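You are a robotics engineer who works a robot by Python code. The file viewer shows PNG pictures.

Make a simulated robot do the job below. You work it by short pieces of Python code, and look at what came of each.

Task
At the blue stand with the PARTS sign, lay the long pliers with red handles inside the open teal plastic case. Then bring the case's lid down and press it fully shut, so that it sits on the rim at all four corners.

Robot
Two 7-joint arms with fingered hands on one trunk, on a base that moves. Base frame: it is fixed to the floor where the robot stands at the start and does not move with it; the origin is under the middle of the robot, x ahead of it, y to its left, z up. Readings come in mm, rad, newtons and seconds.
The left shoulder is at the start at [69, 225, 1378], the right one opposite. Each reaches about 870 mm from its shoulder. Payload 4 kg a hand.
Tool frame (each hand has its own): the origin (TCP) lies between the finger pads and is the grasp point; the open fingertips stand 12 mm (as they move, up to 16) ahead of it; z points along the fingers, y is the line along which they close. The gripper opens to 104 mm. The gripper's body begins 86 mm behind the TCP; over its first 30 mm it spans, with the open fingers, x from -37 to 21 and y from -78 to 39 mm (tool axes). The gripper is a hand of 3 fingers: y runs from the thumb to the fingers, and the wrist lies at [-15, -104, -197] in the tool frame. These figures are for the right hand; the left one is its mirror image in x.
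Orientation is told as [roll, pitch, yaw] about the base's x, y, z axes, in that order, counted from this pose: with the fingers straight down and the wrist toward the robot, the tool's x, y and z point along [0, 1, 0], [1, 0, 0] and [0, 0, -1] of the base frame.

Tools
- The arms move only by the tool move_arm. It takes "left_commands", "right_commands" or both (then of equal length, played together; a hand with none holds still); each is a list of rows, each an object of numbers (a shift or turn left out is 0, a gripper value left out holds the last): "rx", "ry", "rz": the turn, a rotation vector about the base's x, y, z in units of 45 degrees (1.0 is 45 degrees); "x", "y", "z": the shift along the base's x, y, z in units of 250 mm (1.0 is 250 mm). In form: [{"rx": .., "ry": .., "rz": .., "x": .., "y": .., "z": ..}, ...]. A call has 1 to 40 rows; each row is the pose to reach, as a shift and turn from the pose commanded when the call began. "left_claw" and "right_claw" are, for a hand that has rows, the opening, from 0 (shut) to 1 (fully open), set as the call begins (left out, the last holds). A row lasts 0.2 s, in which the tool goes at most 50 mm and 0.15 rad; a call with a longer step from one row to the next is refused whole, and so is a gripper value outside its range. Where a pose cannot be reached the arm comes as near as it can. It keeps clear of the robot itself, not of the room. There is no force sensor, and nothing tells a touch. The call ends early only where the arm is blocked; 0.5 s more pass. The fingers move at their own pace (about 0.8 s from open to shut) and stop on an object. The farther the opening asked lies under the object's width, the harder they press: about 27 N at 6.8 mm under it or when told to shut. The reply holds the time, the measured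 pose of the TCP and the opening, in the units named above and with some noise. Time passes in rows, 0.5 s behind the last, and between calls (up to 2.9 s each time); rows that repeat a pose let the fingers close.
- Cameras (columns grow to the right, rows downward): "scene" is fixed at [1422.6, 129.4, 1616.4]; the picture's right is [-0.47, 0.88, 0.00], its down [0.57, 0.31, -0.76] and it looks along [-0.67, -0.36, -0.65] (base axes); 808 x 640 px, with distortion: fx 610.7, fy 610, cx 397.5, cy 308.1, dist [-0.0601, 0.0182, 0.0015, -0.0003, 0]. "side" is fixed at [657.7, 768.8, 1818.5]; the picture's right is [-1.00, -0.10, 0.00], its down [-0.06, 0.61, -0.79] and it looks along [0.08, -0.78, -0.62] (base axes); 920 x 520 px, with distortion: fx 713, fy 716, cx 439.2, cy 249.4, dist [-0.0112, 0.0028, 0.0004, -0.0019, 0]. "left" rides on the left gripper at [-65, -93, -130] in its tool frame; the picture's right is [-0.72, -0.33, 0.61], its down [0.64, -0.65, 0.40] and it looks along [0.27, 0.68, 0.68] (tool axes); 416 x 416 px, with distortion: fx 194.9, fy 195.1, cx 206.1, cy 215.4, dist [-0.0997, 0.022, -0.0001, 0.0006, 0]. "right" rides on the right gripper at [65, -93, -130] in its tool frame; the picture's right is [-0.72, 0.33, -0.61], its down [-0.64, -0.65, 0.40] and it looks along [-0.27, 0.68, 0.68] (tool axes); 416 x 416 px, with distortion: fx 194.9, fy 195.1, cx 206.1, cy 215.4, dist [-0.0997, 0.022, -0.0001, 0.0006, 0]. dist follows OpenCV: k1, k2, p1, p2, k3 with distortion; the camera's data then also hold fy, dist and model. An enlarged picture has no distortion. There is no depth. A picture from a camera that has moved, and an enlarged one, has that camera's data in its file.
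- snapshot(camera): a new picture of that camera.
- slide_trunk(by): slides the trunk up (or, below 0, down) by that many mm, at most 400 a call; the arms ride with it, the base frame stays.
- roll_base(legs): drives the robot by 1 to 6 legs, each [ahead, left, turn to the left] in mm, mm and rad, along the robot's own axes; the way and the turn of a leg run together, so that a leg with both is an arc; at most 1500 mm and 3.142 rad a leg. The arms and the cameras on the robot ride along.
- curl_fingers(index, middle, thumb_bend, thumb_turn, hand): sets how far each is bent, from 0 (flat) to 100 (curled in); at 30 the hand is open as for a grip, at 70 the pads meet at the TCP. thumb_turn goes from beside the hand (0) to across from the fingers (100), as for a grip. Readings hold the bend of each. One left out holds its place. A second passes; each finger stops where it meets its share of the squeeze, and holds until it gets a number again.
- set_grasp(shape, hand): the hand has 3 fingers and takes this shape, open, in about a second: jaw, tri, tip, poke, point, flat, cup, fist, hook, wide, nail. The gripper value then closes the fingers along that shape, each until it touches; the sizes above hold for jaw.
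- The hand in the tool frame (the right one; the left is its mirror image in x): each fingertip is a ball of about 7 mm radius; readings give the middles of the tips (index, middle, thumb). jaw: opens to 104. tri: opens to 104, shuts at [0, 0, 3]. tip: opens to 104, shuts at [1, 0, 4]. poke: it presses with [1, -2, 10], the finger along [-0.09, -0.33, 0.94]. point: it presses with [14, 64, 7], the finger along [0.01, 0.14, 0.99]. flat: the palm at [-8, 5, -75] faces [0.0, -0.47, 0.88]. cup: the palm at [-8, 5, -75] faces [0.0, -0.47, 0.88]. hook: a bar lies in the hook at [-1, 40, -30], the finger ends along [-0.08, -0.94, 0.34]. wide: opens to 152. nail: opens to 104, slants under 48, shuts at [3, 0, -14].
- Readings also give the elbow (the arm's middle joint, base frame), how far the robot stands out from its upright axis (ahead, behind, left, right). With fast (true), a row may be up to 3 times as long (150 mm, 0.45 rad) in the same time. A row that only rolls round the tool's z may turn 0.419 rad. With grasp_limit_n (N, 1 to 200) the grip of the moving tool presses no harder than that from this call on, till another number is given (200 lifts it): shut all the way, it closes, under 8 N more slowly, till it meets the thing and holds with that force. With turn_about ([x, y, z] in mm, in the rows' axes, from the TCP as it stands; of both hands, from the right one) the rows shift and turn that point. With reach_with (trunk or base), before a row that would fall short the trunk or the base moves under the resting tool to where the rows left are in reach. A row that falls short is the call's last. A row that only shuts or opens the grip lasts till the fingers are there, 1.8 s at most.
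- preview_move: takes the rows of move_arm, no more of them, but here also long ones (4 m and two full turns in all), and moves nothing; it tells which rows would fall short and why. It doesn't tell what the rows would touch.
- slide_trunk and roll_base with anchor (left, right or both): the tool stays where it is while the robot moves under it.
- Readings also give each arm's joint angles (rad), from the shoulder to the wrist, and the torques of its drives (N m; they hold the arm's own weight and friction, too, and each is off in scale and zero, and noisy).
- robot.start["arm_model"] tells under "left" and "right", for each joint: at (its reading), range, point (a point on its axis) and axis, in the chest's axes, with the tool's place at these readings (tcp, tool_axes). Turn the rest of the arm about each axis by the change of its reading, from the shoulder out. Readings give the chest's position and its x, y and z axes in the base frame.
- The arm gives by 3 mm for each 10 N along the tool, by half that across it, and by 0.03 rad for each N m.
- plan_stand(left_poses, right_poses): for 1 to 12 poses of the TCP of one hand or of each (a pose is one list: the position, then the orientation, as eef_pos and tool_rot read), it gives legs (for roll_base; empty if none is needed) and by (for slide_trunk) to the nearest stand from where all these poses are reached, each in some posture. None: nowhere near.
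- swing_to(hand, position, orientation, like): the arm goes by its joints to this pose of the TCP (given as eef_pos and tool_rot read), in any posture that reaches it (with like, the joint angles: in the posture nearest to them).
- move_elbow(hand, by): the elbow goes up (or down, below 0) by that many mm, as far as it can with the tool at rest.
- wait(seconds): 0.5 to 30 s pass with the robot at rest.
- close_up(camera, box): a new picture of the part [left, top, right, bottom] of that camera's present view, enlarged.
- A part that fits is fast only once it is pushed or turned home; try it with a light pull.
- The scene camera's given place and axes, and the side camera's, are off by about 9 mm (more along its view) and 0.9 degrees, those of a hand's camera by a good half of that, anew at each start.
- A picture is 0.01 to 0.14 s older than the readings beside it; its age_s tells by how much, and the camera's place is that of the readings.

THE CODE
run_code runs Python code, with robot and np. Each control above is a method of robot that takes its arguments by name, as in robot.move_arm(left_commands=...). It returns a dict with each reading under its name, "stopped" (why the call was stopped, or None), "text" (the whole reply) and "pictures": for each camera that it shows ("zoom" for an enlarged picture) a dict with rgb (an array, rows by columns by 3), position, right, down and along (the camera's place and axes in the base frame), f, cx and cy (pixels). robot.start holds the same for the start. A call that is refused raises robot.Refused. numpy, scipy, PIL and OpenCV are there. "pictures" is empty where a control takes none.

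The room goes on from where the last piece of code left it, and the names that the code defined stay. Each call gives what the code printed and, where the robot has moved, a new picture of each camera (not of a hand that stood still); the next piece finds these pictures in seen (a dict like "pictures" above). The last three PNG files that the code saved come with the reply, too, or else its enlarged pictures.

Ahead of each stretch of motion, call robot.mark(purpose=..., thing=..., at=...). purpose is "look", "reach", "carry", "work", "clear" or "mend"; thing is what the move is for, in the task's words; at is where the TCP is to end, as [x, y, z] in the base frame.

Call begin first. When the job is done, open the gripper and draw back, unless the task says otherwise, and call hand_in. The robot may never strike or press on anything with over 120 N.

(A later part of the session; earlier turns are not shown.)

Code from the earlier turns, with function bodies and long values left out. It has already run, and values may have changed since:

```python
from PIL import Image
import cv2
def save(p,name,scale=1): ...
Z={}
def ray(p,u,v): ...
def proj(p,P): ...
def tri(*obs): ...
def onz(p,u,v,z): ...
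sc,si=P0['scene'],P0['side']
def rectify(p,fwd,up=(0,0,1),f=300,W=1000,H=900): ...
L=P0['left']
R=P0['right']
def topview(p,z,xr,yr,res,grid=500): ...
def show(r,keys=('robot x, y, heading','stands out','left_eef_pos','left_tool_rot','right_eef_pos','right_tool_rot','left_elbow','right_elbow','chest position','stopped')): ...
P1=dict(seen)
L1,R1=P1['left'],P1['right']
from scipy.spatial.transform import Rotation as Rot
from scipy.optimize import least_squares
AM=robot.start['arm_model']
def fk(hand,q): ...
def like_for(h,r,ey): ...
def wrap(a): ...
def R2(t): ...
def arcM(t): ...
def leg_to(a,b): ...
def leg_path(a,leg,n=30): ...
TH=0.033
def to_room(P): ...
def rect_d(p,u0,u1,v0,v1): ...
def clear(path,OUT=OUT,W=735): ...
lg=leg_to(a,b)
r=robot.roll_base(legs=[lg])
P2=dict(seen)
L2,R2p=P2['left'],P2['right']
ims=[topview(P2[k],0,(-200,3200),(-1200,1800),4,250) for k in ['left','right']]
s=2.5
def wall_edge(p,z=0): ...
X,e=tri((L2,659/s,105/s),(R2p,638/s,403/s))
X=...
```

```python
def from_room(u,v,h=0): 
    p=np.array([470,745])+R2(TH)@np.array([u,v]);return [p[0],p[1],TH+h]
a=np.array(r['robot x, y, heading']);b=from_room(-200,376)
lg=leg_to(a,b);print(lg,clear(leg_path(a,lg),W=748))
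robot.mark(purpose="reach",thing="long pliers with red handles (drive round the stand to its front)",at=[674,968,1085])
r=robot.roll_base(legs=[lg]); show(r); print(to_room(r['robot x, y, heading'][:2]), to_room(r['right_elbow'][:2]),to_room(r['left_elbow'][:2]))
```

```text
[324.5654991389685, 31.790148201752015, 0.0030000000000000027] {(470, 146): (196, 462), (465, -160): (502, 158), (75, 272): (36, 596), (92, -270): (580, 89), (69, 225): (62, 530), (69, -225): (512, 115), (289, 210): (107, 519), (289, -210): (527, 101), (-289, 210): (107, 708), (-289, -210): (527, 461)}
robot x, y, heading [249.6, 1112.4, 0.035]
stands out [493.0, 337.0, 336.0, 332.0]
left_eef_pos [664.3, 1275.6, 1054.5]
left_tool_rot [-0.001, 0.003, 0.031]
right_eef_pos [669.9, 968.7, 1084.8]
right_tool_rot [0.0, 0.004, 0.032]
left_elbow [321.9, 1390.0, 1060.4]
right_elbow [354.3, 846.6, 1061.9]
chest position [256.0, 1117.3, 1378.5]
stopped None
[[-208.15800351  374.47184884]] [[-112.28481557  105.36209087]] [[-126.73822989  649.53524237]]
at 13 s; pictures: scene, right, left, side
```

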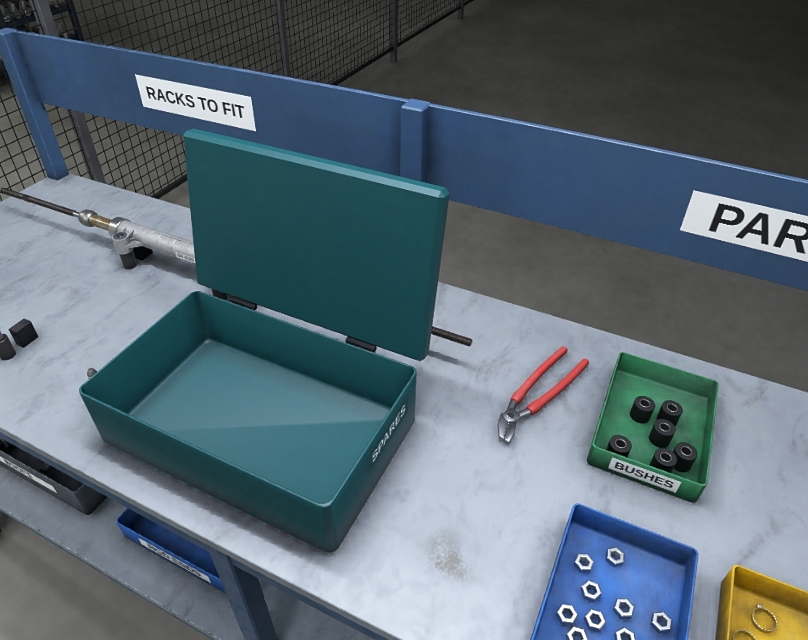

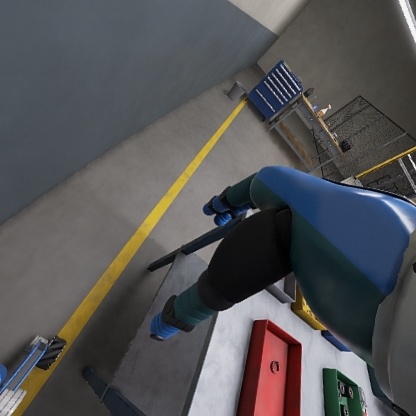

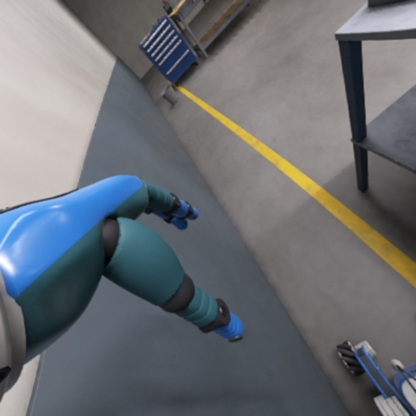

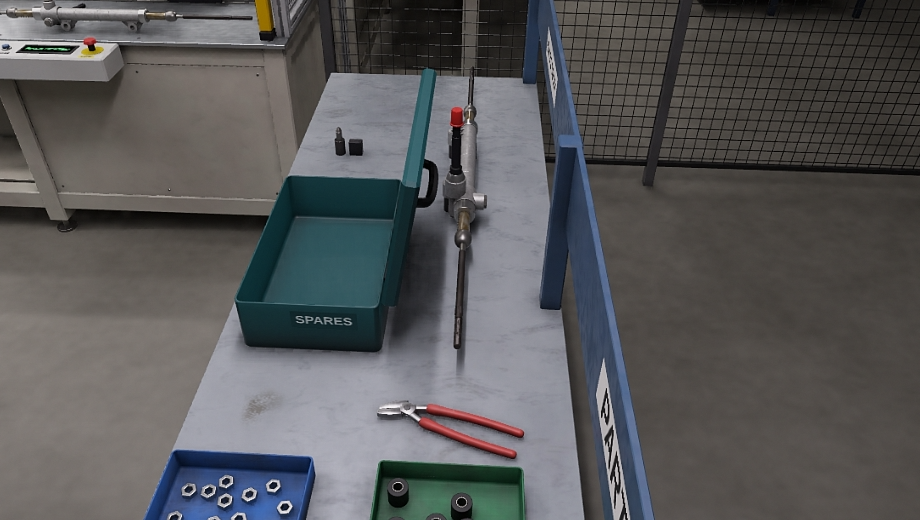

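```python
def Rz(t): return Rot.from_euler('z',t).as_matrix()
R0=np.array([[0,1,0],[1,0,0],[0,0,-1.]]).T
def toolR(rpy): return Rot.from_euler('xyz',rpy).as_matrix()@R0
def rpy_of(Rm): return Rot.from_matrix(Rm@R0.T).as_euler('xyz')
def ik(hand,stand,cz,P,Rw,q0=None,wq=3.0):
    Rb=Rz(stand[2]);c=np.array([stand[0],stand[1],cz])
    p=Rb.T@(np.array(P,float)-c);Rt=Rb.T@Rw
    rg=np.array(AM[hand]['range']).copy();rg[1,0]=0.17
    if q0 is None:q0=np.array(AM[hand]['at'])
    q0=np.clip(q0,rg[:,0]+1e-3,rg[:,1]-1e-3)
    def f(q):
        pp,Rm,_=fk(hand,q);return np.r_[pp-p,300*Rot.from_matrix(Rm@Rt.T).as_rotvec(),wq*(q-q0)]
    s=least_squares(f,q0,bounds=(rg[:,0],rg[:,1]),max_nfev=40)
    q=s.x;_,_,pts=fk(hand,q)
    return q,np.linalg.norm(s.fun[:6]),(pts@Rb.T+c)
CY=0.04  # case yaw
H0=np.array([858.,-352,968]); ex=np.array([np.cos(CY),np.sin(CY),0]); ey=np.array([-np.sin(CY),np.cos(CY),0]); ez=np.array([0,0,1.])
def lidpt(a,rad,yo,n=12):
    a=np.radians(a);return H0+rad*(np.cos(a)*ex+np.sin(a)*ez)+n*(-np.sin(a)*ex+np.cos(a)*ez)+yo*ey
def lidR(p): return Rot.from_rotvec(ey*np.radians(p)).as_matrix()@toolR([0,0,np.pi+CY])
print(lidR(60)[:,2], lidpt(100,262,208))
def keyposes(yo=90):
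    Rg=toolR([0,0,np.radians(253.6)]);Rp=toolR([0,0,np.radians(195)])
    return [('pre',[900,0,1040],Rg),('abv',[737,5,960],Rg),('pick',[737,5,862],Rg),('lift',[760,5,1020],Rg),('mid',[980,-60,1030],toolR([0,0,np.radians(220)])),('abvC',[985,-300,1030],Rp),('place',[985,-300,868],Rp),
     ('up',[960,-270,1260],lidR(5)),('lidabv',lidpt(100,290,yo),lidR(10)),('lid',lidpt(100,240,yo),lidR(10)),('l70',lidpt(70,240,yo),lidR(28)),('l40',lidpt(40,240,yo),lidR(45)),('l8',lidpt(8,240,yo),lidR(58)),('out',lidpt(8,280,yo),lidR(58)),('press',lidpt(0,220,0,35),lidR(10))]
def evalstand(st,cz,verbose=True):
    q=None;worst=0;rows=[]
    for n,P,Rw in keyposes():
        q,e,pts=ik('right',st,cz,P,Rw,q)
        rows.append((n,e,q,pts))
        if verbose: print(f'{n:7s} e={e:5.1f}',q.round(2),'elb',pts[3].round(),'wr',pts[5].round())
    return rows
for st,cz in [((1450,-40,np.radians(215)),1330),((1450,-40,np.radians(215)),1378),((1450,0,np.radians(230)),1378)]:
    print(st,cz);evalstand(st,cz)
```

```text
[-0.86533268 -0.03463178 -0.5       ] [ 792.4145476  -146.45830714 1223.93585316]
(1450, -40, np.float64(3.7524578917878086)) 1330
pre     e=  0.1 [ 0.03  0.42  0.47  2.13  0.97 -1.8  -0.61] elb [1154.  202. 1045.] wr [ 915.  104. 1237.]
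abv     e=  0.1 [ 0.33  0.54  0.42  1.35  0.92 -1.53 -0.99] elb [1061.  168. 1089.] wr [ 752.  109. 1157.]
pick    e=  0.0 [ 0.32  0.48  0.39  1.1   0.9  -1.33 -1.18] elb [1070.  154. 1078.] wr [ 752.  109. 1059.]
lift    e=  0.0 [ 0.31  0.57  0.44  1.55  0.95 -1.66 -0.85] elb [1062.  178. 1091.] wr [ 775.  109. 1217.]
mid     e=  0.1 [-0.14  0.17  0.12  2.51  0.29 -1.74 -0.02] elb [1245.  162. 1015.] wr [1050.   19. 1227.]
abvC    e=  0.1 [ 0.5   0.17 -0.58  1.94 -0.14 -1.9   0.98] elb [1102.   18. 1064.] wr [1082. -258. 1227.]
place   e=  0.0 [ 0.33  0.19 -0.71  1.63 -0.23 -1.47  1.14] elb [1138.   57. 1038.] wr [1082. -258. 1065.]
up      e=105.8 [ 0.75  0.17 -0.31  2.05 -0.22 -2.01  0.81] elb [1052.  -28. 1119.] wr [1045. -223. 1374.]
lidabv  e=  0.0 [ 0.98  0.29 -0.16  1.66 -0.15 -1.99  0.71] elb [1000.  -39. 1191.] wr [ 929. -244. 1428.]
lid     e=  0.0 [ 0.87  0.27 -0.2   1.71 -0.18 -1.94  0.76] elb [1016.  -24. 1157.] wr [ 937. -244. 1378.]
l70     e=  5.2 [ 0.64  0.17 -0.53  2.13 -0.64 -2.01  0.8 ] elb [1075.   -9. 1091.] wr [1107. -234. 1319.]
l40     e=  1.0 [ 0.44  0.17 -1.03  2.15 -1.14 -2.01  1.01] elb [1127.   30. 1048.] wr [1242. -231. 1197.]
l8      e=  2.4 [ 0.3   0.17 -1.34  1.78 -1.39 -2.01  1.42] elb [1167.   61. 1027.] wr [1311. -226. 1029.]
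out     e= 20.3 [ 0.24  0.17 -1.39  1.84 -1.47 -2.01  1.38] elb [1183.   74. 1021.] wr [1341. -205. 1034.]
press   e= 27.1 [ 0.69  0.17 -1.06  1.8  -0.14 -2.01  1.62] elb [1079.  -21. 1094.] wr [1198. -311. 1167.]
(1450, -40, np.float64(3.7524578917878086)) 1378
pre     e=  0.1 [-0.05  0.4   0.41  2.07  0.93 -1.67 -0.69] elb [1179.  210. 1088.] wr [ 915.  104. 1237.]
abv     e=  0.1 [ 0.31  0.52  0.38  1.25  0.92 -1.42 -1.07] elb [1067.  166. 1131.] wr [ 752.  109. 1157.]
pick    e=  0.0 [ 0.35  0.48  0.37  0.92  0.93 -1.21 -1.3 ] elb [1064.  144. 1129.] wr [ 752.  109. 1059.]
lift    e=  0.0 [ 0.26  0.54  0.41  1.48  0.94 -1.56 -0.92] elb [1076.  180. 1129.] wr [ 775.  109. 1217.]
mid     e=  0.1 [-0.25  0.17  0.07  2.42  0.26 -1.54 -0.04] elb [1277.  181. 1067.] wr [1050.   19. 1227.]
abvC    e=  0.1 [ 0.42  0.17 -0.61  1.87 -0.18 -1.77  1.01] elb [1119.   34. 1099.] wr [1082. -258. 1227.]
place   e=  0.0 [ 0.31  0.17 -0.73  1.5  -0.26 -1.34  1.2 ] elb [1147.   56. 1083.] wr [1082. -258. 1065.]
up      e= 83.1 [ 0.66  0.17 -0.36  2.07 -0.24 -2.01  0.86] elb [1067.  -12. 1147.] wr [1054. -224. 1388.]
lidabv  e=  0.0 [ 0.88  0.28 -0.2   1.69 -0.16 -1.92  0.76] elb [1011.  -22. 1210.] wr [ 929. -244. 1428.]
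lid     e=  0.0 [ 0.77  0.27 -0.24  1.71 -0.19 -1.86  0.81] elb [1028.   -7. 1180.] wr [ 937. -244. 1378.]
l70     e=  0.0 [ 0.6   0.26 -0.64  2.1  -0.57 -2.    0.97] elb [1066.   20. 1135.] wr [1109. -237. 1323.]
l40     e=  0.0 [ 0.42  0.23 -1.11  2.07 -1.09 -2.01  1.18] elb [1122.   48. 1094.] wr [1243. -231. 1197.]
l8      e=  5.3 [ 0.29  0.17 -1.38  1.64 -1.33 -2.01  1.58] elb [1169.   63. 1074.] wr [1309. -223. 1030.]
out     e= 21.8 [ 0.23  0.17 -1.42  1.71 -1.42 -2.01  1.54] elb [1187.   77. 1068.] wr [1340. -203. 1038.]
press   e=  3.4 [ 0.76  0.17 -1.2   1.7  -0.03 -2.01  1.8 ] elb [1072.  -34. 1154.] wr [1212. -322. 1178.]
(1450, 0, np.float64(4.014257279586958)) 1378
pre     e=  0.1 [-0.26  0.36  0.65  2.17  0.98 -1.63 -0.66] elb [1175.  224. 1091.] wr [ 915.  104. 1237.]
abv     e=  0.1 [ 0.06  0.56  0.62  1.39  0.97 -1.43 -1.01] elb [1064.  178. 1120.] wr [ 752.  109. 1157.]
pick    e=  0.0 [ 0.1   0.51  0.6   1.1   0.96 -1.23 -1.23] elb [1066.  156. 1112.] wr [ 752.  109. 1059.]
lift    e=  0.0 [ 0.01  0.58  0.66  1.61  0.99 -1.55 -0.87] elb [1070.  193. 1121.] wr [ 775.  109. 1217.]
mid     e=  0.1 [-0.41  0.17  0.23  2.51  0.27 -1.49  0.06] elb [1261.  212. 1081.] wr [1050.   19. 1227.]
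abvC    e=  0.1 [ 0.28  0.17 -0.37  1.96 -0.3  -1.8   0.94] elb [1128.   25. 1082.] wr [1082. -258. 1227.]
place   e=  0.0 [ 0.16  0.17 -0.45  1.58 -0.36 -1.36  1.15] elb [1152.   55. 1070.] wr [1082. -258. 1065.]
up      e= 88.5 [ 0.53  0.17 -0.15  2.17 -0.45 -2.01  0.72] elb [1084.  -37. 1121.] wr [1058. -224. 1381.]
lidabv  e=  0.0 [ 0.75  0.33  0.07  1.81 -0.33 -1.97  0.62] elb [1016.  -55. 1183.] wr [ 929. -244. 1428.]
lid     e=  0.0 [ 0.63  0.29  0.04  1.84 -0.35 -1.9   0.67] elb [1036.  -37. 1153.] wr [ 937. -244. 1378.]
l70     e=  0.0 [ 0.43  0.26 -0.4   2.18 -0.74 -1.98  0.84] elb [1.081e+03 1.000e+00 1.108e+03] wr [1109. -237. 1323.]
l40     e=  0.0 [ 0.28  0.26 -0.91  2.11 -1.21 -2.01  1.13] elb [1121.   42. 1081.] wr [1243. -231. 1197.]
l8      e=  0.0 [ 0.16  0.17 -1.13  1.64 -1.44 -2.01  1.55] elb [1171.   58. 1065.] wr [1312. -229. 1029.]
out     e= 19.9 [ 0.11  0.17 -1.19  1.71 -1.51 -2.01  1.52] elb [1183.   72. 1062.] wr [1339. -208. 1037.]
press   e=  6.0 [ 0.46  0.17 -0.84  1.76 -0.4  -2.01  1.55] elb [1112.  -23. 1102.] wr [1211. -319. 1176.]
at 13 s; pictures: none, as the robot has not moved
```

```python
s=2.5
print('wheelL',onz(L,875/s,897/s,50),'wheelR',onz(R,128/s,882/s,50))
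print('wheelL outer',onz(L,842/s,868/s,50),onz(L,885/s,940/s,50))
for x in (1165,1175):
  for u,v in [(215,552),(229,562),(259,578),(255,639),(279,639)]:
    o,d=ray(sc,u,v);print('leg',(o+d*(x-o[0])/d[0]).round())
o,d=ray(P1['scene'],612,322);print('outrigger',(o+d*(-333-o[0])/d[0]).round())
o,d=ray(P1['scene'],650,305);print('box',(o+d*(-230-o[0])/d[0]).round())
def lidR2(p,psi):
    return Rz(np.radians(psi))@lidR(p)
def lidposes(yo,psi0,psi1):
    out=[('lidabv',lidpt(100,290,yo),lidR2(12,psi0))]
    for a in [100,75,50,25,8]:
        t=(100-a)/92; out.append((f'l{a}',lidpt(a,240,yo),lidR2(12+t*46,psi0+t*(psi1-psi0))))
    out.append(('out',lidpt(8,280,yo),lidR2(58,psi1)))
    out.append(('press',lidpt(0,220,0,35),lidR2(10,psi1)))
    return out
for st,cz,yo,ps in [((1640,-350,np.radians(205)),1378,40,(0,0)),((1620,-300,np.radians(210)),1378,60,(0,0)),((1500,-60,np.radians(225)),1378,150,(0,30))]:
    print(st);q=None
    for n,P,Rw in [('abvC',[985,-330,1030],toolR([0,0,np.radians(195)])),('place',[985,-330,868],toolR([0,0,np.radians(195)]))]+lidposes(yo,*ps):
        q,e,pts=ik('right',st,cz,P,Rw,q);print(f'{n:7s} e={e:5.1f}',q.round(2),'elb',pts[3].round(),'wr',pts[5].round())
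```

```text
wheelL [237.7 234.4  50. ] wheelR [ 230.5 -198.1   50. ]
wheelL outer [293.7 252.9  50. ] [183.7 261.6  50. ]
leg [1165. -309.  783.]
leg [1165. -284.  777.]
leg [1165. -229.  783.]
leg [1165. -296.  483.]
leg [1165. -230.  567.]
leg [1175. -292.  816.]
leg [1175. -268.  809.]
leg [1175. -215.  815.]
leg [1175. -279.  527.]
leg [1175. -216.  607.]
outrigger [-333.   39.  200.]
box [-230.  139.  395.]
(1640, -350, np.float64(3.5779249665883754))
abvC    e=  0.0 [ 0.27  0.3   0.05  1.83  0.16 -1.47  0.25] elb [1336. -144. 1093.] wr [1082. -288. 1227.]
place   e=  0.0 [ 0.18  0.23 -0.01  1.45  0.09 -0.99  0.25] elb [1372. -150. 1078.] wr [1082. -288. 1065.]
lidabv  e=  0.0 [ 0.9   0.5   0.14  1.3   0.09 -1.44  0.31] elb [1182. -192. 1242.] wr [ 937. -294. 1423.]
l100    e=  0.0 [ 0.79  0.46  0.14  1.35  0.08 -1.38  0.33] elb [1200. -185. 1211.] wr [ 945. -293. 1374.]
l75     e=  0.0 [ 0.44  0.38  0.1   1.95 -0.06 -1.42  0.43] elb [1281. -149. 1127.] wr [1083. -288. 1339.]
l50     e=  0.0 [ 0.04  0.29 -0.05  2.27 -0.36 -1.17  0.57] elb [1406. -112. 1073.] wr [1203. -283. 1254.]
l25     e=  0.1 [-0.35  0.18 -0.22  2.21 -0.99 -0.67  1.04] elb [1543.  -95. 1073.] wr [1286. -280. 1129.]
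l8      e=  0.1 [-0.36  0.36 -0.42  1.96 -1.6  -0.82  1.77] elb [1529.  -46. 1087.] wr [1314. -279. 1029.]
out     e=  0.0 [-0.46  0.36 -0.48  2.04 -1.66 -0.86  1.78] elb [1557.  -36. 1097.] wr [1354. -277. 1035.]
press   e=  0.1 [ 0.03  0.47 -0.35  2.12 -0.17 -1.43  0.89] elb [1391.  -69. 1090.] wr [1214. -323. 1179.]
(1620, -300, np.float64(3.6651914291880923))
abvC    e=  0.0 [ 0.22  0.27  0.04  1.91  0.08 -1.51  0.33] elb [1316. -120. 1085.] wr [1082. -288. 1227.]
place   e=  0.0 [ 0.12  0.21 -0.02  1.53 -0.   -1.03  0.36] elb [1355. -119. 1072.] wr [1082. -288. 1065.]
lidabv  e=  0.0 [ 0.81  0.52  0.18  1.46  0.07 -1.54  0.35] elb [1159. -158. 1223.] wr [ 936. -274. 1423.]
l100    e=  0.0 [ 0.7   0.49  0.17  1.5   0.05 -1.47  0.37] elb [1180. -150. 1192.] wr [ 945. -273. 1374.]
l75     e=  0.0 [ 0.37  0.4   0.11  2.05 -0.11 -1.49  0.47] elb [1258. -113. 1119.] wr [1082. -268. 1339.]
l50     e=  0.0 [-0.02  0.32 -0.09  2.35 -0.45 -1.24  0.66] elb [1380.  -65. 1074.] wr [1202. -263. 1254.]
l25     e=  0.1 [-0.36  0.35 -0.35  2.26 -1.11 -0.92  1.24] elb [1482.   -9. 1086.] wr [1285. -260. 1129.]
l8      e=  0.1 [-0.37  0.43 -0.52  1.99 -1.56 -1.02  1.76] elb [1476.   11. 1095.] wr [1313. -259. 1029.]
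out     e=  0.0 [-0.45  0.43 -0.58  2.06 -1.63 -1.07  1.76] elb [1502.   20. 1103.] wr [1353. -257. 1035.]
press   e=  0.1 [ 0.01  0.4  -0.38  2.15 -0.28 -1.51  0.94] elb [1363.  -55. 1081.] wr [1214. -323. 1179.]
(1500, -60, np.float64(3.9269908169872414))
abvC    e=  0.0 [ 0.31  0.17 -0.3   1.9  -0.24 -1.71  0.83] elb [1173.  -14. 1086.] wr [1082. -288. 1227.]
place   e=  0.0 [ 0.2   0.17 -0.39  1.52 -0.31 -1.28  1.03] elb [1198.   11. 1074.] wr [1082. -288. 1065.]
lidabv  e=  0.0 [ 0.61  0.6   0.08  1.9  -0.   -1.9   0.67] elb [1030.   14. 1189.] wr [ 932. -184. 1423.]
l100    e=  0.0 [ 0.5   0.56  0.05  1.93 -0.04 -1.82  0.71] elb [1053.   30. 1161.] wr [ 941. -183. 1374.]
l75     e=  0.0 [ 0.26  0.55 -0.11  2.37 -0.2  -1.8   0.78] elb [1100.   83. 1123.] wr [1074. -153. 1339.]
l50     e= 13.9 [-0.21  0.17 -0.32  2.51 -0.73 -1.24  0.65] elb [1291.  112. 1063.] wr [1180. -129. 1245.]
l25     e=  0.1 [-0.51  0.44 -0.6   2.38 -1.31 -0.93  1.34] elb [1317.  232. 1112.] wr [1252.  -82. 1129.]
l8      e=  0.1 [-0.46  0.57 -0.75  2.09 -1.71 -1.02  1.86] elb [1277.  246. 1122.] wr [1268.  -61. 1029.]
out     e=  0.0 [-0.5   0.54 -0.83  2.12 -1.79 -1.07  1.83] elb [1299.  249. 1124.] wr [1308.  -59. 1035.]
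press   e=  0.1 [ 0.14  0.27 -0.62  2.06 -0.34 -1.5   0.89] elb [1194.   46. 1073.] wr [1186. -257. 1179.]
at 13 s; pictures: none, as the robot has not moved
```

```python
legM=to_room([1150,-260])[0];print(legM)
OB={'post':(0,50,-2120,5),'bench':(0,670,-2120,8),'legF':(615,670,-45,8),'legM':(legM[0]-30,legM[0]+25,legM[1]-40,legM[1]+40),'legB':(0,50,-45,8)}
lidc=to_room([800,-140])[0];OB['lid']=(lidc[0]-50,lidc[0]+60,lidc[1]-430,lidc[1]+5)
PARTS={'Lhand':(450,146,50,['post','lid']),'Rhand':(445,-160,50,['post','lid']),'Lelb':(75,272,64,['post','lid']),'Relb':(92,-270,62,['post','lid']),
 'wFL':(235,215,65,['legF','legM','legB']),'wFR':(235,-215,65,['legF','legM','legB']),'wRL':(-280,215,65,['legF','legM','legB']),'wRR':(-280,-215,65,['legF','legM','legB']),'body':(0,0,260,['bench'])}
def clear2(path,W=748):
    res={}
    for n,(x,y,rad,obs) in PARTS.items():
        P=to_room([p[:2]+R2(p[2])@np.array([x,y]) for p in path])
        res[n]=(round((W-P[:,1]-rad).min()),)+min((round(min(rect_d(p,*OB[o]) for p in P)-rad),o) for o in obs)
    return res
S1=[1470,0,np.radians(233-360)]
wps=[np.array(r['robot x, y, heading']),from_room(130,374),from_room(720,348),from_room(1128,-60,-np.pi/2),S1]
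legs=[]
for a,b in zip(wps[:-1],wps[1:]):
    lg=leg_to(a,b);legs.append(lg);print(np.round(lg,3),clear2(leg_path(a,lg)))
```

```text
[  646.47079272 -1026.88875452]
[ 3.38157e+02 -8.10000e-01 -2.00000e-03] {'Lhand': (177, 501, 'post'), 'Rhand': (483, 232, 'post'), 'Lelb': (37, 577, 'post'), 'Relb': (581, 37, 'post'), 'wFL': (93, 517, 'legB'), 'wFR': (523, 87, 'legB'), 'wRL': (94, 535, 'legB'), 'wRR': (524, 148, 'legB'), 'body': (114, 106, 'bench')}
[590. -26.   0.] {'Lhand': (178, 689, 'post'), 'Rhand': (484, 515, 'post'), 'Lelb': (38, 595, 'post'), 'Relb': (582, 136, 'post'), 'wFL': (94, 502, 'legF'), 'wFR': (524, 73, 'legF'), 'wRL': (94, 507, 'legB'), 'wRR': (524, 77, 'legB'), 'body': (114, 82, 'bench')}
[640.885   0.     -1.571] {'Lhand': (204, 939, 'lid'), 'Rhand': (510, 669, 'lid'), 'Lelb': (64, 902, 'post'), 'Relb': (608, 703, 'post'), 'wFL': (120, 559, 'legF'), 'wFR': (550, 246, 'legF'), 'wRL': (60, 517, 'legF'), 'wRR': (403, 150, 'legF'), 'body': (140, 84, 'bench')}
[ 7.41792e+02  9.63390e+01 -6.79000e-01] {'Lhand': (1208, 395, 'lid'), 'Rhand': (1203, 160, 'lid'), 'Lelb': (819, 715, 'lid'), 'Relb': (838, 343, 'lid'), 'wFL': (978, 259, 'legM'), 'wFR': (978, 96, 'legM'), 'wRL': (463, 641, 'legF'), 'wRR': (463, 240, 'legF'), 'body': (548, 45, 'bench')}
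at 13 s; pictures: none, as the robot has not moved
```

```python
robot.mark(purpose="reach",thing="long pliers with red handles (drive round the stand to its front)",at=[1453,306,1085])
r=robot.roll_base(legs=legs[:3]); show(r); print(to_room(r['robot x, y, heading'][:2]), wps[3])
```

```text
robot x, y, heading [1612.0, 724.5, -1.534]
stands out [493.0, 342.0, 335.0, 333.0]
left_eef_pos [1770.3, 309.6, 1055.1]
left_tool_rot [0.0, 0.004, -1.535]
right_eef_pos [1463.8, 301.8, 1083.8]
right_tool_rot [0.002, 0.002, -1.533]
left_elbow [1887.0, 651.6, 1059.9]
right_elbow [1345.2, 616.0, 1061.4]
chest position [1610.5, 716.9, 1376.5]
stopped None
[[1140.70186021  -58.16799913]] [np.float64(1599.365500385831), np.float64(722.2499112471683), -1.5377963267948966]
at 21 s; pictures: scene, right, left, side
```

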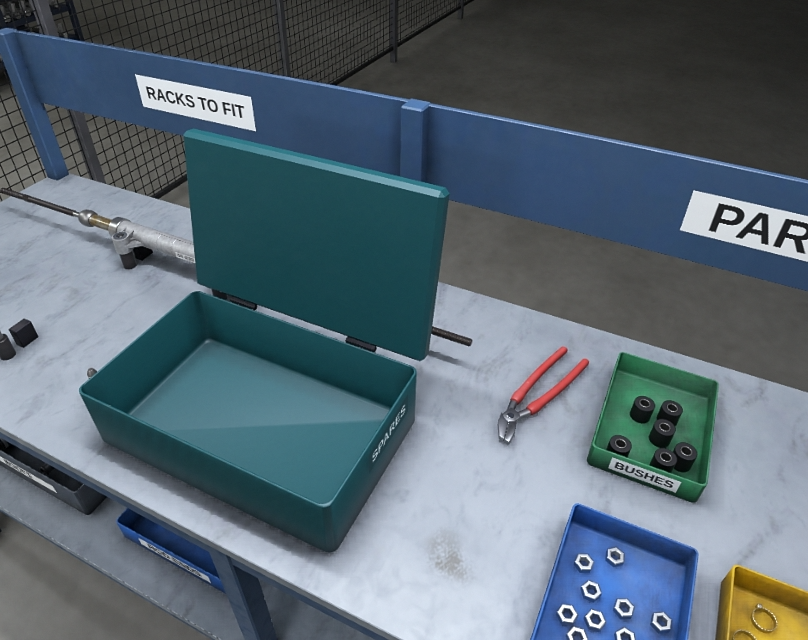

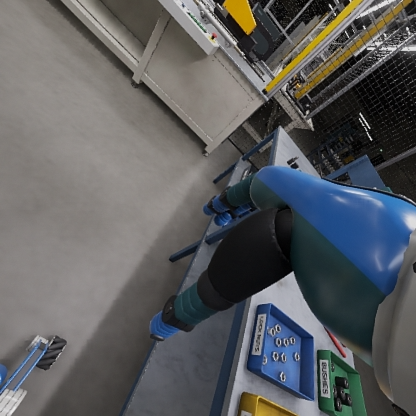

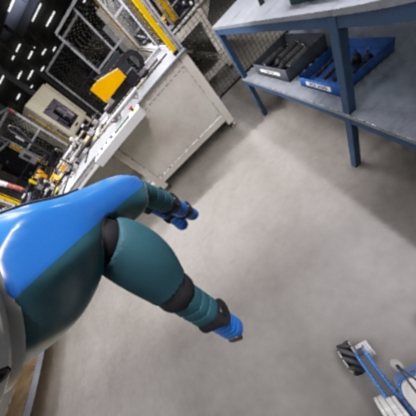

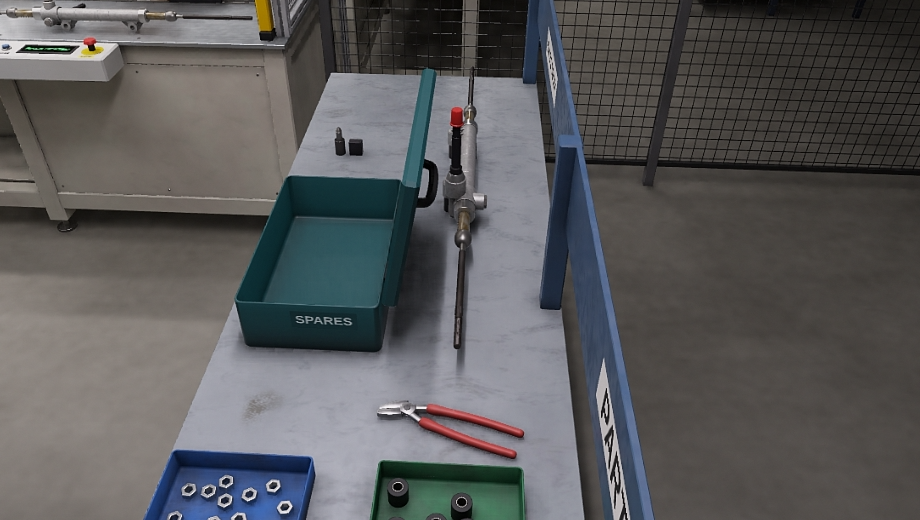

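```python
P3=dict(seen)
L3,R3=P3['left'],P3['right']
print('leg foot',onz(L3,357,165,0),onz(L3,352,164,0),onz(L3,361,164,0),'R',onz(R3,171,259,0))
for k,cam,box in [('sc_c1','scene',[280,460,400,560]),('sc_c2','scene',[370,320,490,420]),('sc_c3','scene',[60,350,180,450]),('sc_c4','scene',[170,260,290,360]),('sc_l1','scene',[380,150,500,250]),('sc_l2','scene',[150,100,270,200]),
                  ('si_c1','side',[220,280,400,360]),('si_c2','side',[270,150,450,230]),('si_l2','side',[350,50,510,130])]:
    Z[k]=robot.close_up(camera=cam,box=box)['pictures']['zoom']
def grid(keys,nc):
    ims=[Z[k]['rgb'] for k in keys];h=min(i.shape[0] for i in ims)
    rows=[np.hstack([i[:h] for i in ims[j:j+nc]]) for j in range(0,len(ims),nc)]
    print([(k,Z[k]['rgb'].shape) for k in keys]);return Image.fromarray(np.vstack(rows))
grid(['sc_c1','sc_c2','sc_c3','sc_c4'],2).save('g1.png');grid(['sc_l1','sc_l2'],2).save('g2.png');grid(['si_c1','si_c2','si_l2'],1).save('g3.png')
```

```text
leg foot [1175.7 -270.5    0. ] [1187.  -296.9    0. ] [1158.1 -259.5    0. ] R [1163.1 -267.     0. ]
[('sc_c1', (641, 808, 3)), ('sc_c2', (641, 808, 3)), ('sc_c3', (641, 808, 3)), ('sc_c4', (641, 808, 3))]
[('sc_l1', (641, 808, 3)), ('sc_l2', (641, 808, 3))]
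[('si_c1', (518, 920, 3)), ('si_c2', (518, 920, 3)), ('si_l2', (518, 920, 3))]
at 21 s; pictures: g1.png, g2.png, g3.png
```

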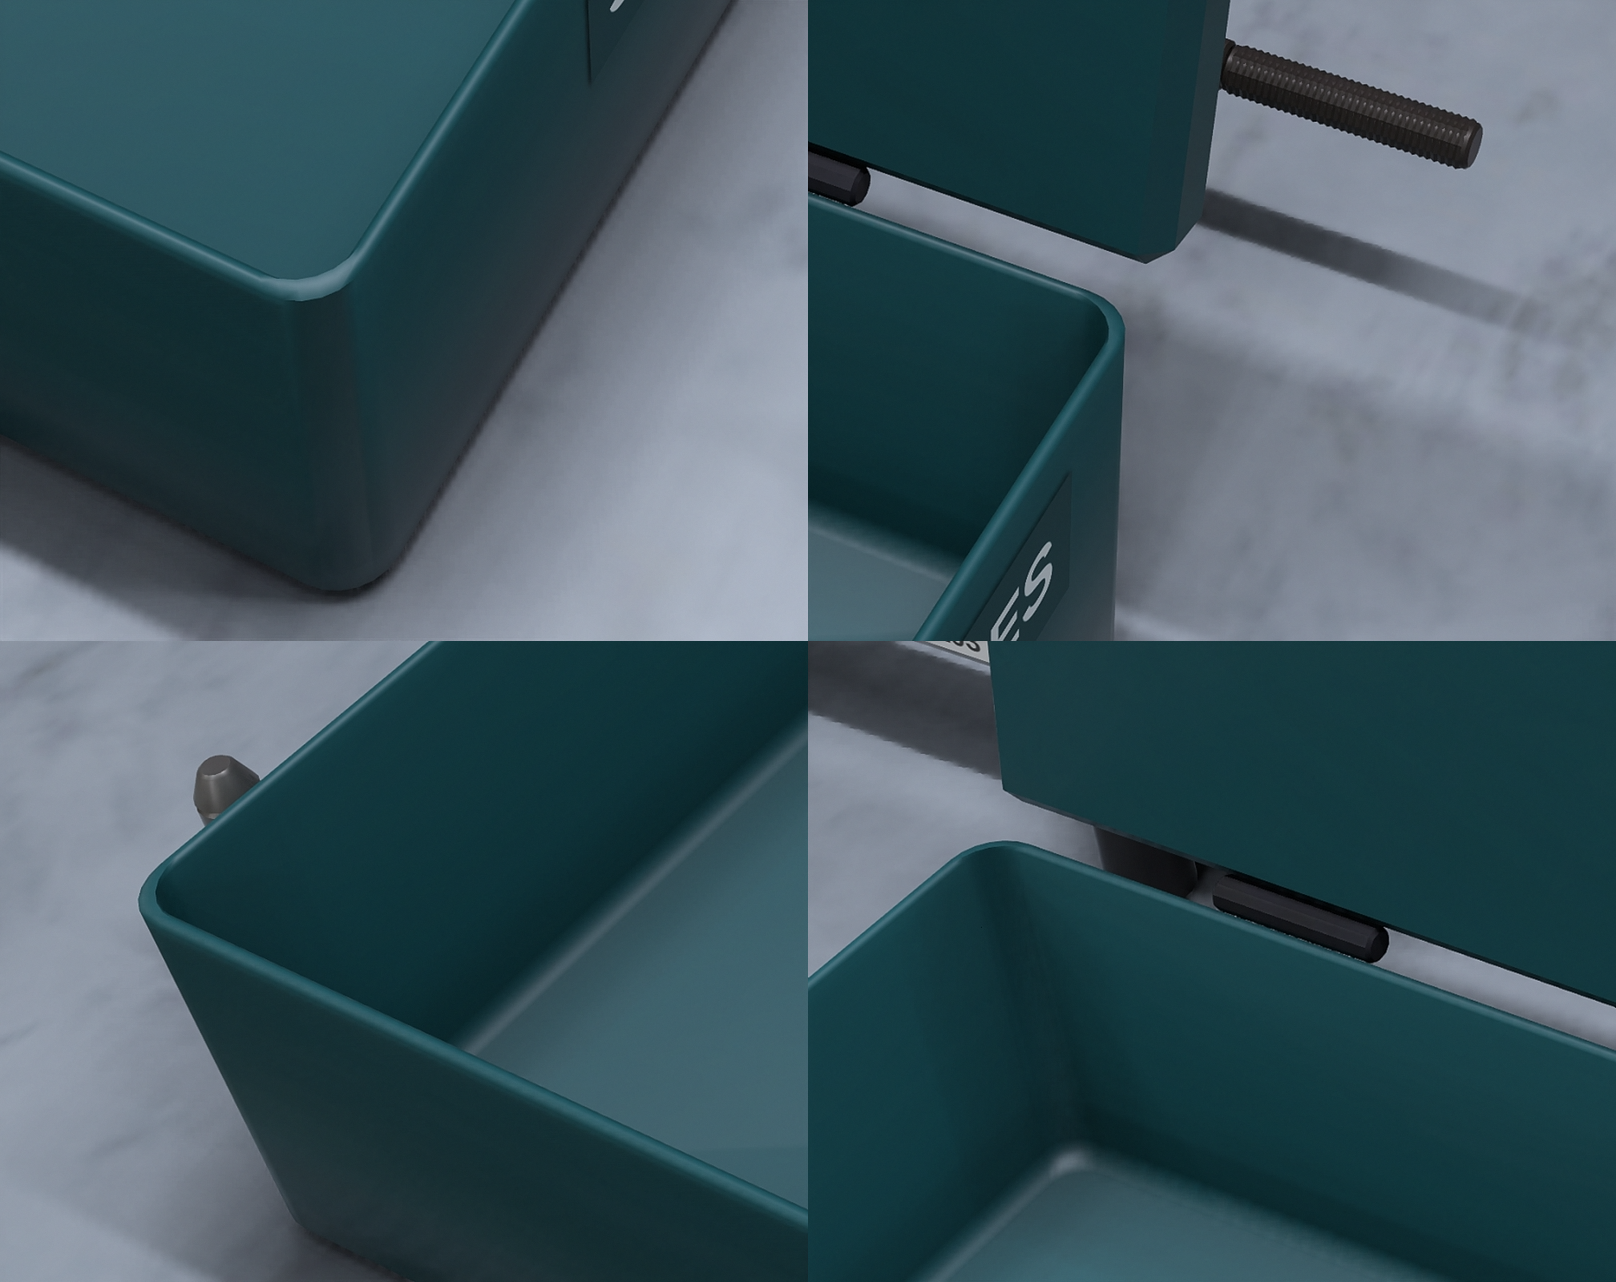

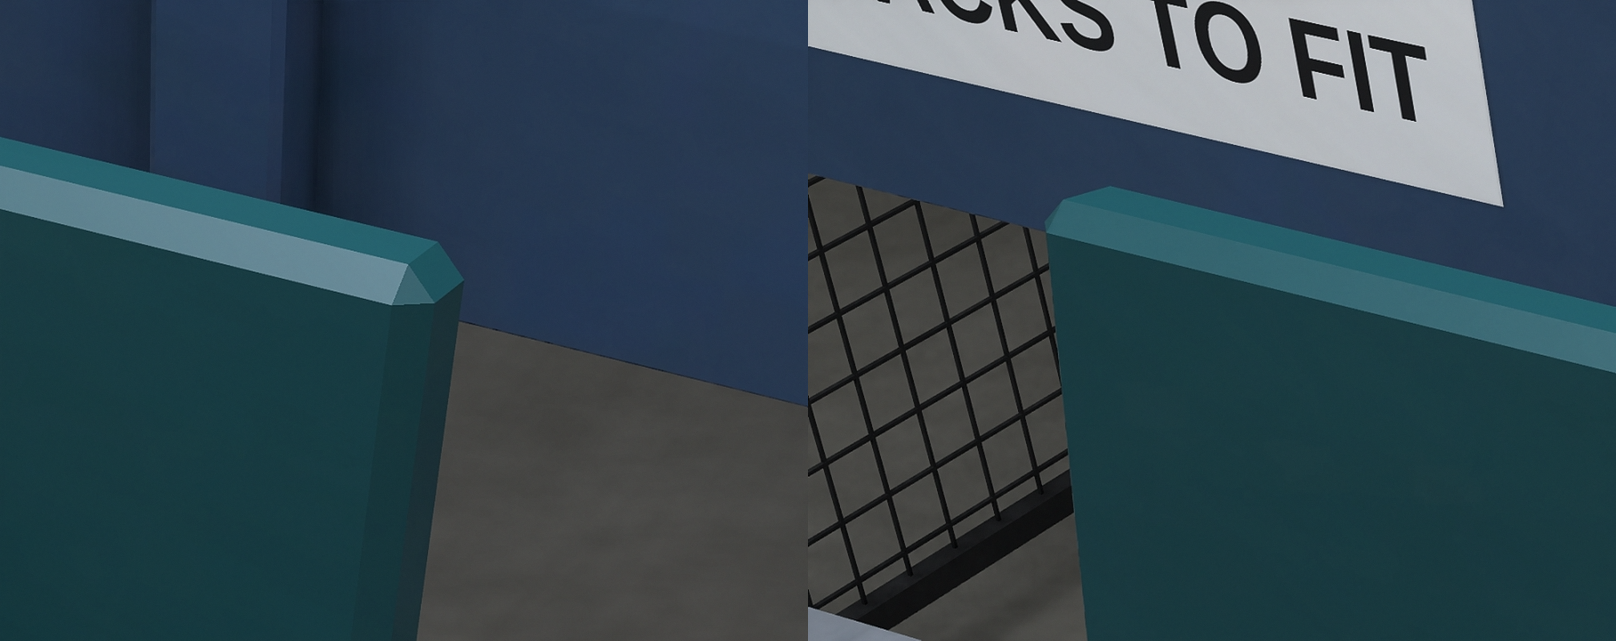

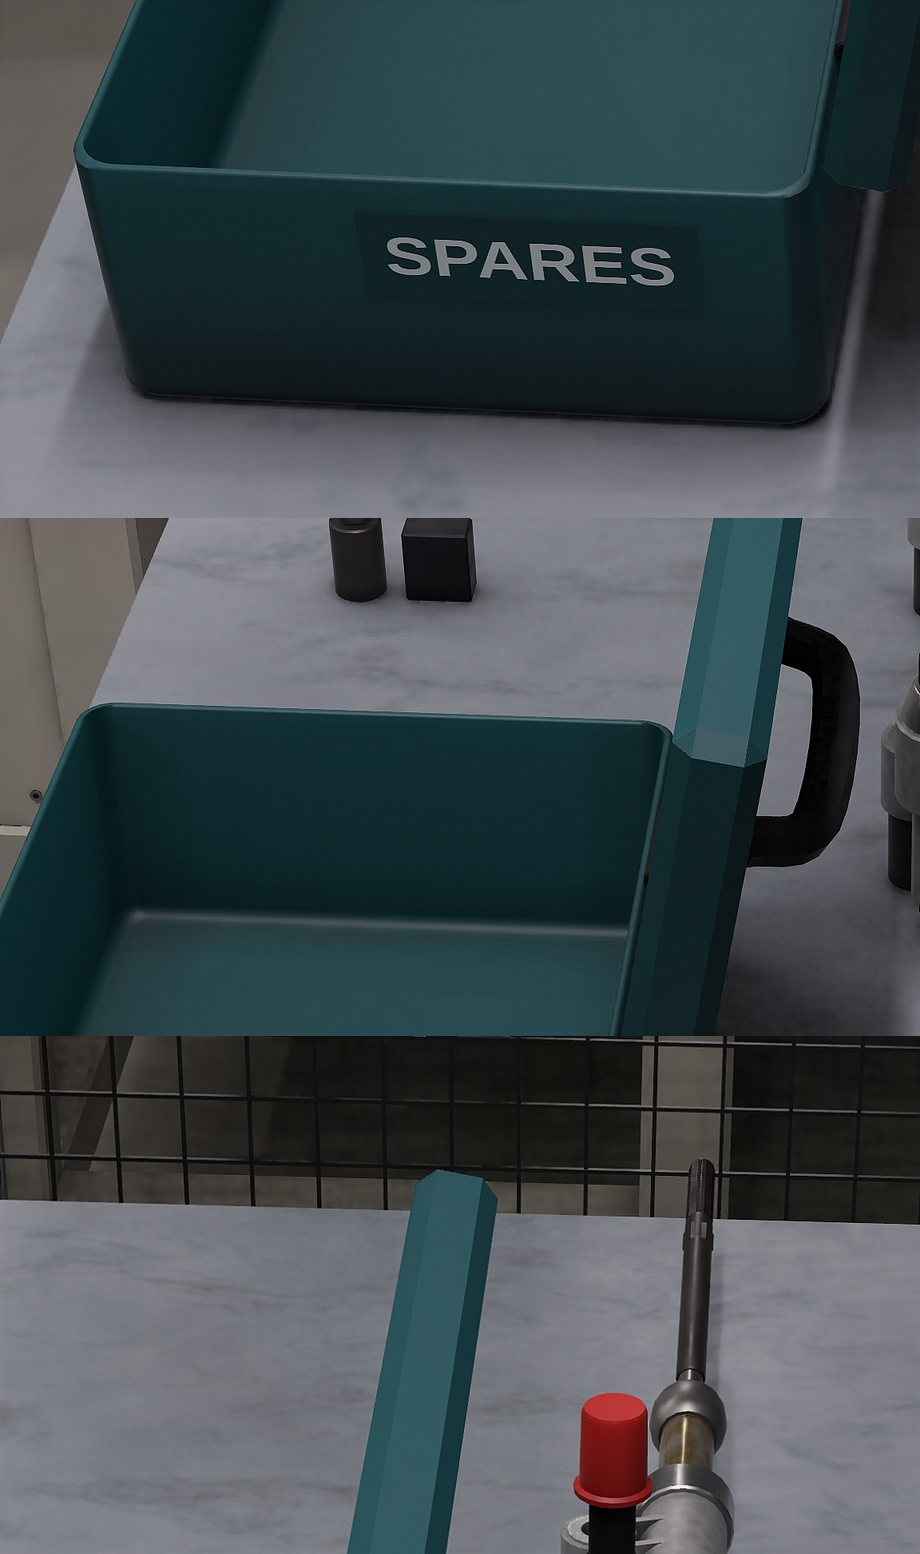

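```python
S1=[1475,10,np.radians(233-360)]
a=np.array(r['robot x, y, heading']);lg=leg_to(a,S1);print(lg,clear2(leg_path(a,lg)))
robot.mark(purpose="reach",thing="long pliers with red handles",at=[1100,-222,1085])
r=robot.roll_base(legs=[lg]); show(r); print(r['right_joint angles'])
```

```text
[736.9292215800498, 85.15572689205513, -0.6825681500327987] {'Lhand': (1206, 401, 'lid'), 'Rhand': (1202, 166, 'lid'), 'Lelb': (816, 720, 'lid'), 'Relb': (837, 353, 'lid'), 'wFL': (975, 264, 'legM'), 'wFR': (977, 106, 'legM'), 'wRL': (460, 652, 'legF'), 'wRR': (462, 251, 'legF'), 'body': (546, 50, 'bench')}
robot x, y, heading [1478.4, 4.3, -2.208]
stands out [493.0, 345.0, 336.0, 332.0]
left_eef_pos [1345.5, -415.8, 1055.6]
left_tool_rot [-0.001, 0.005, -2.21]
right_eef_pos [1100.4, -229.1, 1083.8]
right_tool_rot [-0.001, 0.002, -2.21]
left_elbow [1645.4, -220.2, 1061.4]
right_elbow [1204.2, 92.3, 1058.5]
chest position [1472.9, 1.9, 1376.7]
stopped None
[-0.016, 0.168, -0.265, 2.501, -0.031, -1.822, 0.3]
at 25 s; pictures: scene, right, left, side
```

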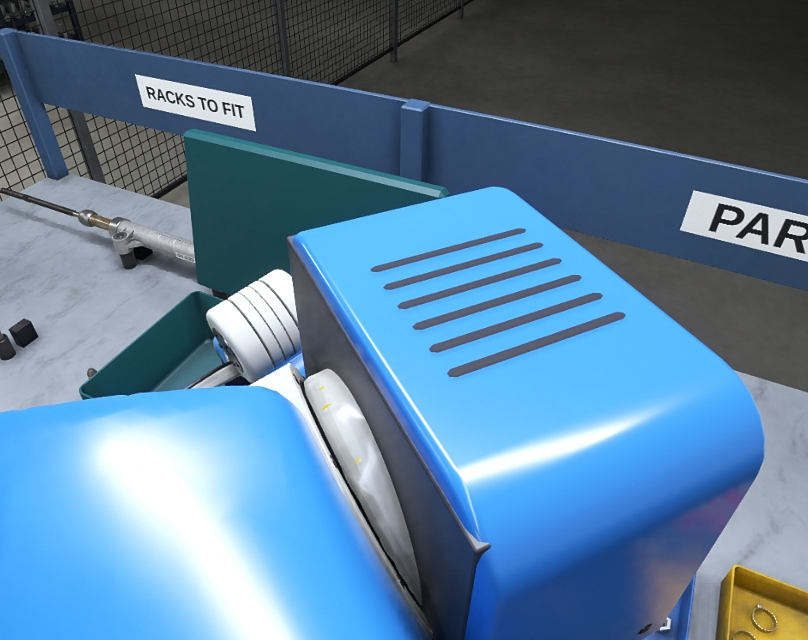

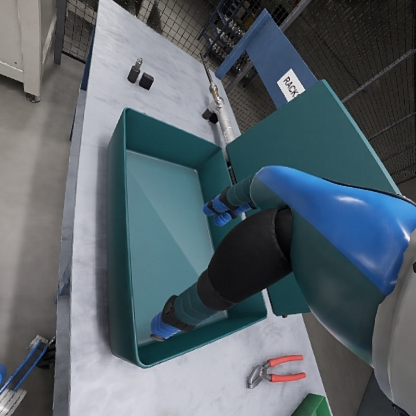

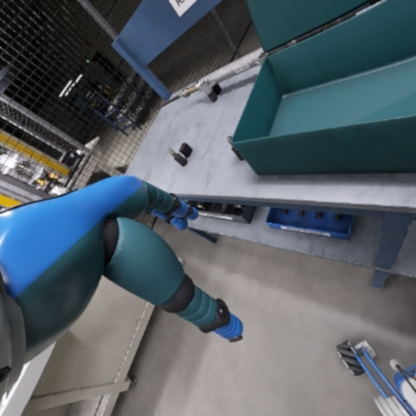

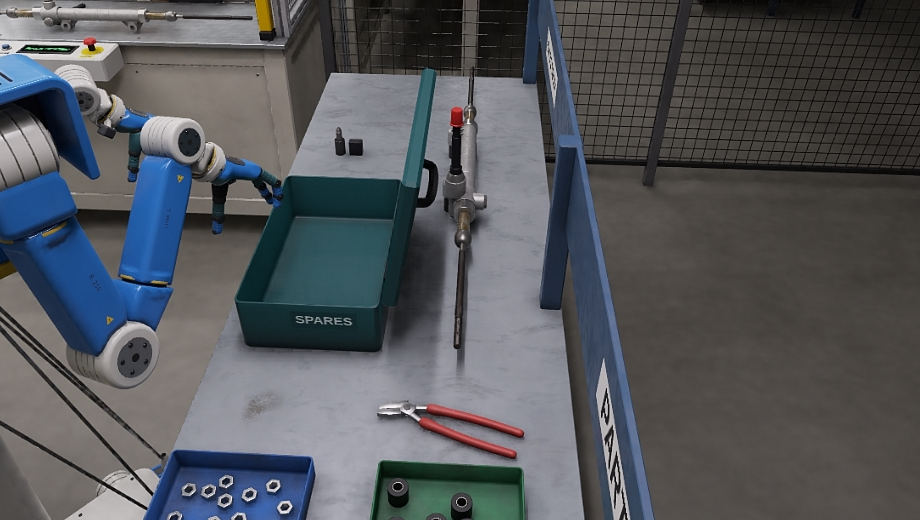

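```python
rr=robot.snapshot(camera='right'); print(rr.keys()); 
P4=dict(seen); P4['right']=rr['pictures']['right']; r4=rr
Z['si_h']=robot.close_up(camera='side',box=[170,140,320,240])['pictures']['zoom']
Z['r4_pl']=robot.close_up(camera='right',box=[230,320,330,416])['pictures']['zoom']
def tips(r,h='right'):
    return np.array(r[h+'_eef_pos'])+np.array(r[h+'_fingertips'])@toolR(r[h+'_tool_rot']).T
src=rr if 'right_eef_pos' in rr else r
print(src['right_eef_pos'],tips(src),proj(Z['si_h'],tips(src)), proj(P4['right'],tips(src))*2.5)
im=Z['si_h']['rgb'].copy()
for u,v in proj(Z['si_h'],tips(src)): cv2.circle(im,(int(u),int(v)),3,(255,255,0),-1)
Image.fromarray(im).save('a.png'); save(Z['r4_pl'],'b.png',2); save(P4['right'],'r.png',2.5)
```

```text
dict_keys(['stopped', 'text', 'taken', 'pictures'])
[1100.4, -229.1, 1083.8] [[1070.33656827 -279.26295433 1080.67780759]
 [1056.57630991 -269.77851117 1079.09331155]
 [1135.89566692 -181.34359435 1082.31900392]] [[591.13195113 325.66876264]
 [622.46111094 346.70166892]
 [315.47964638 475.77179861]] [[542.23737085 521.97794384]
 [567.07452904 547.35244366]
 [434.14186369 806.40923894]]
at 25 s; pictures: a.png, b.png, r.png
```

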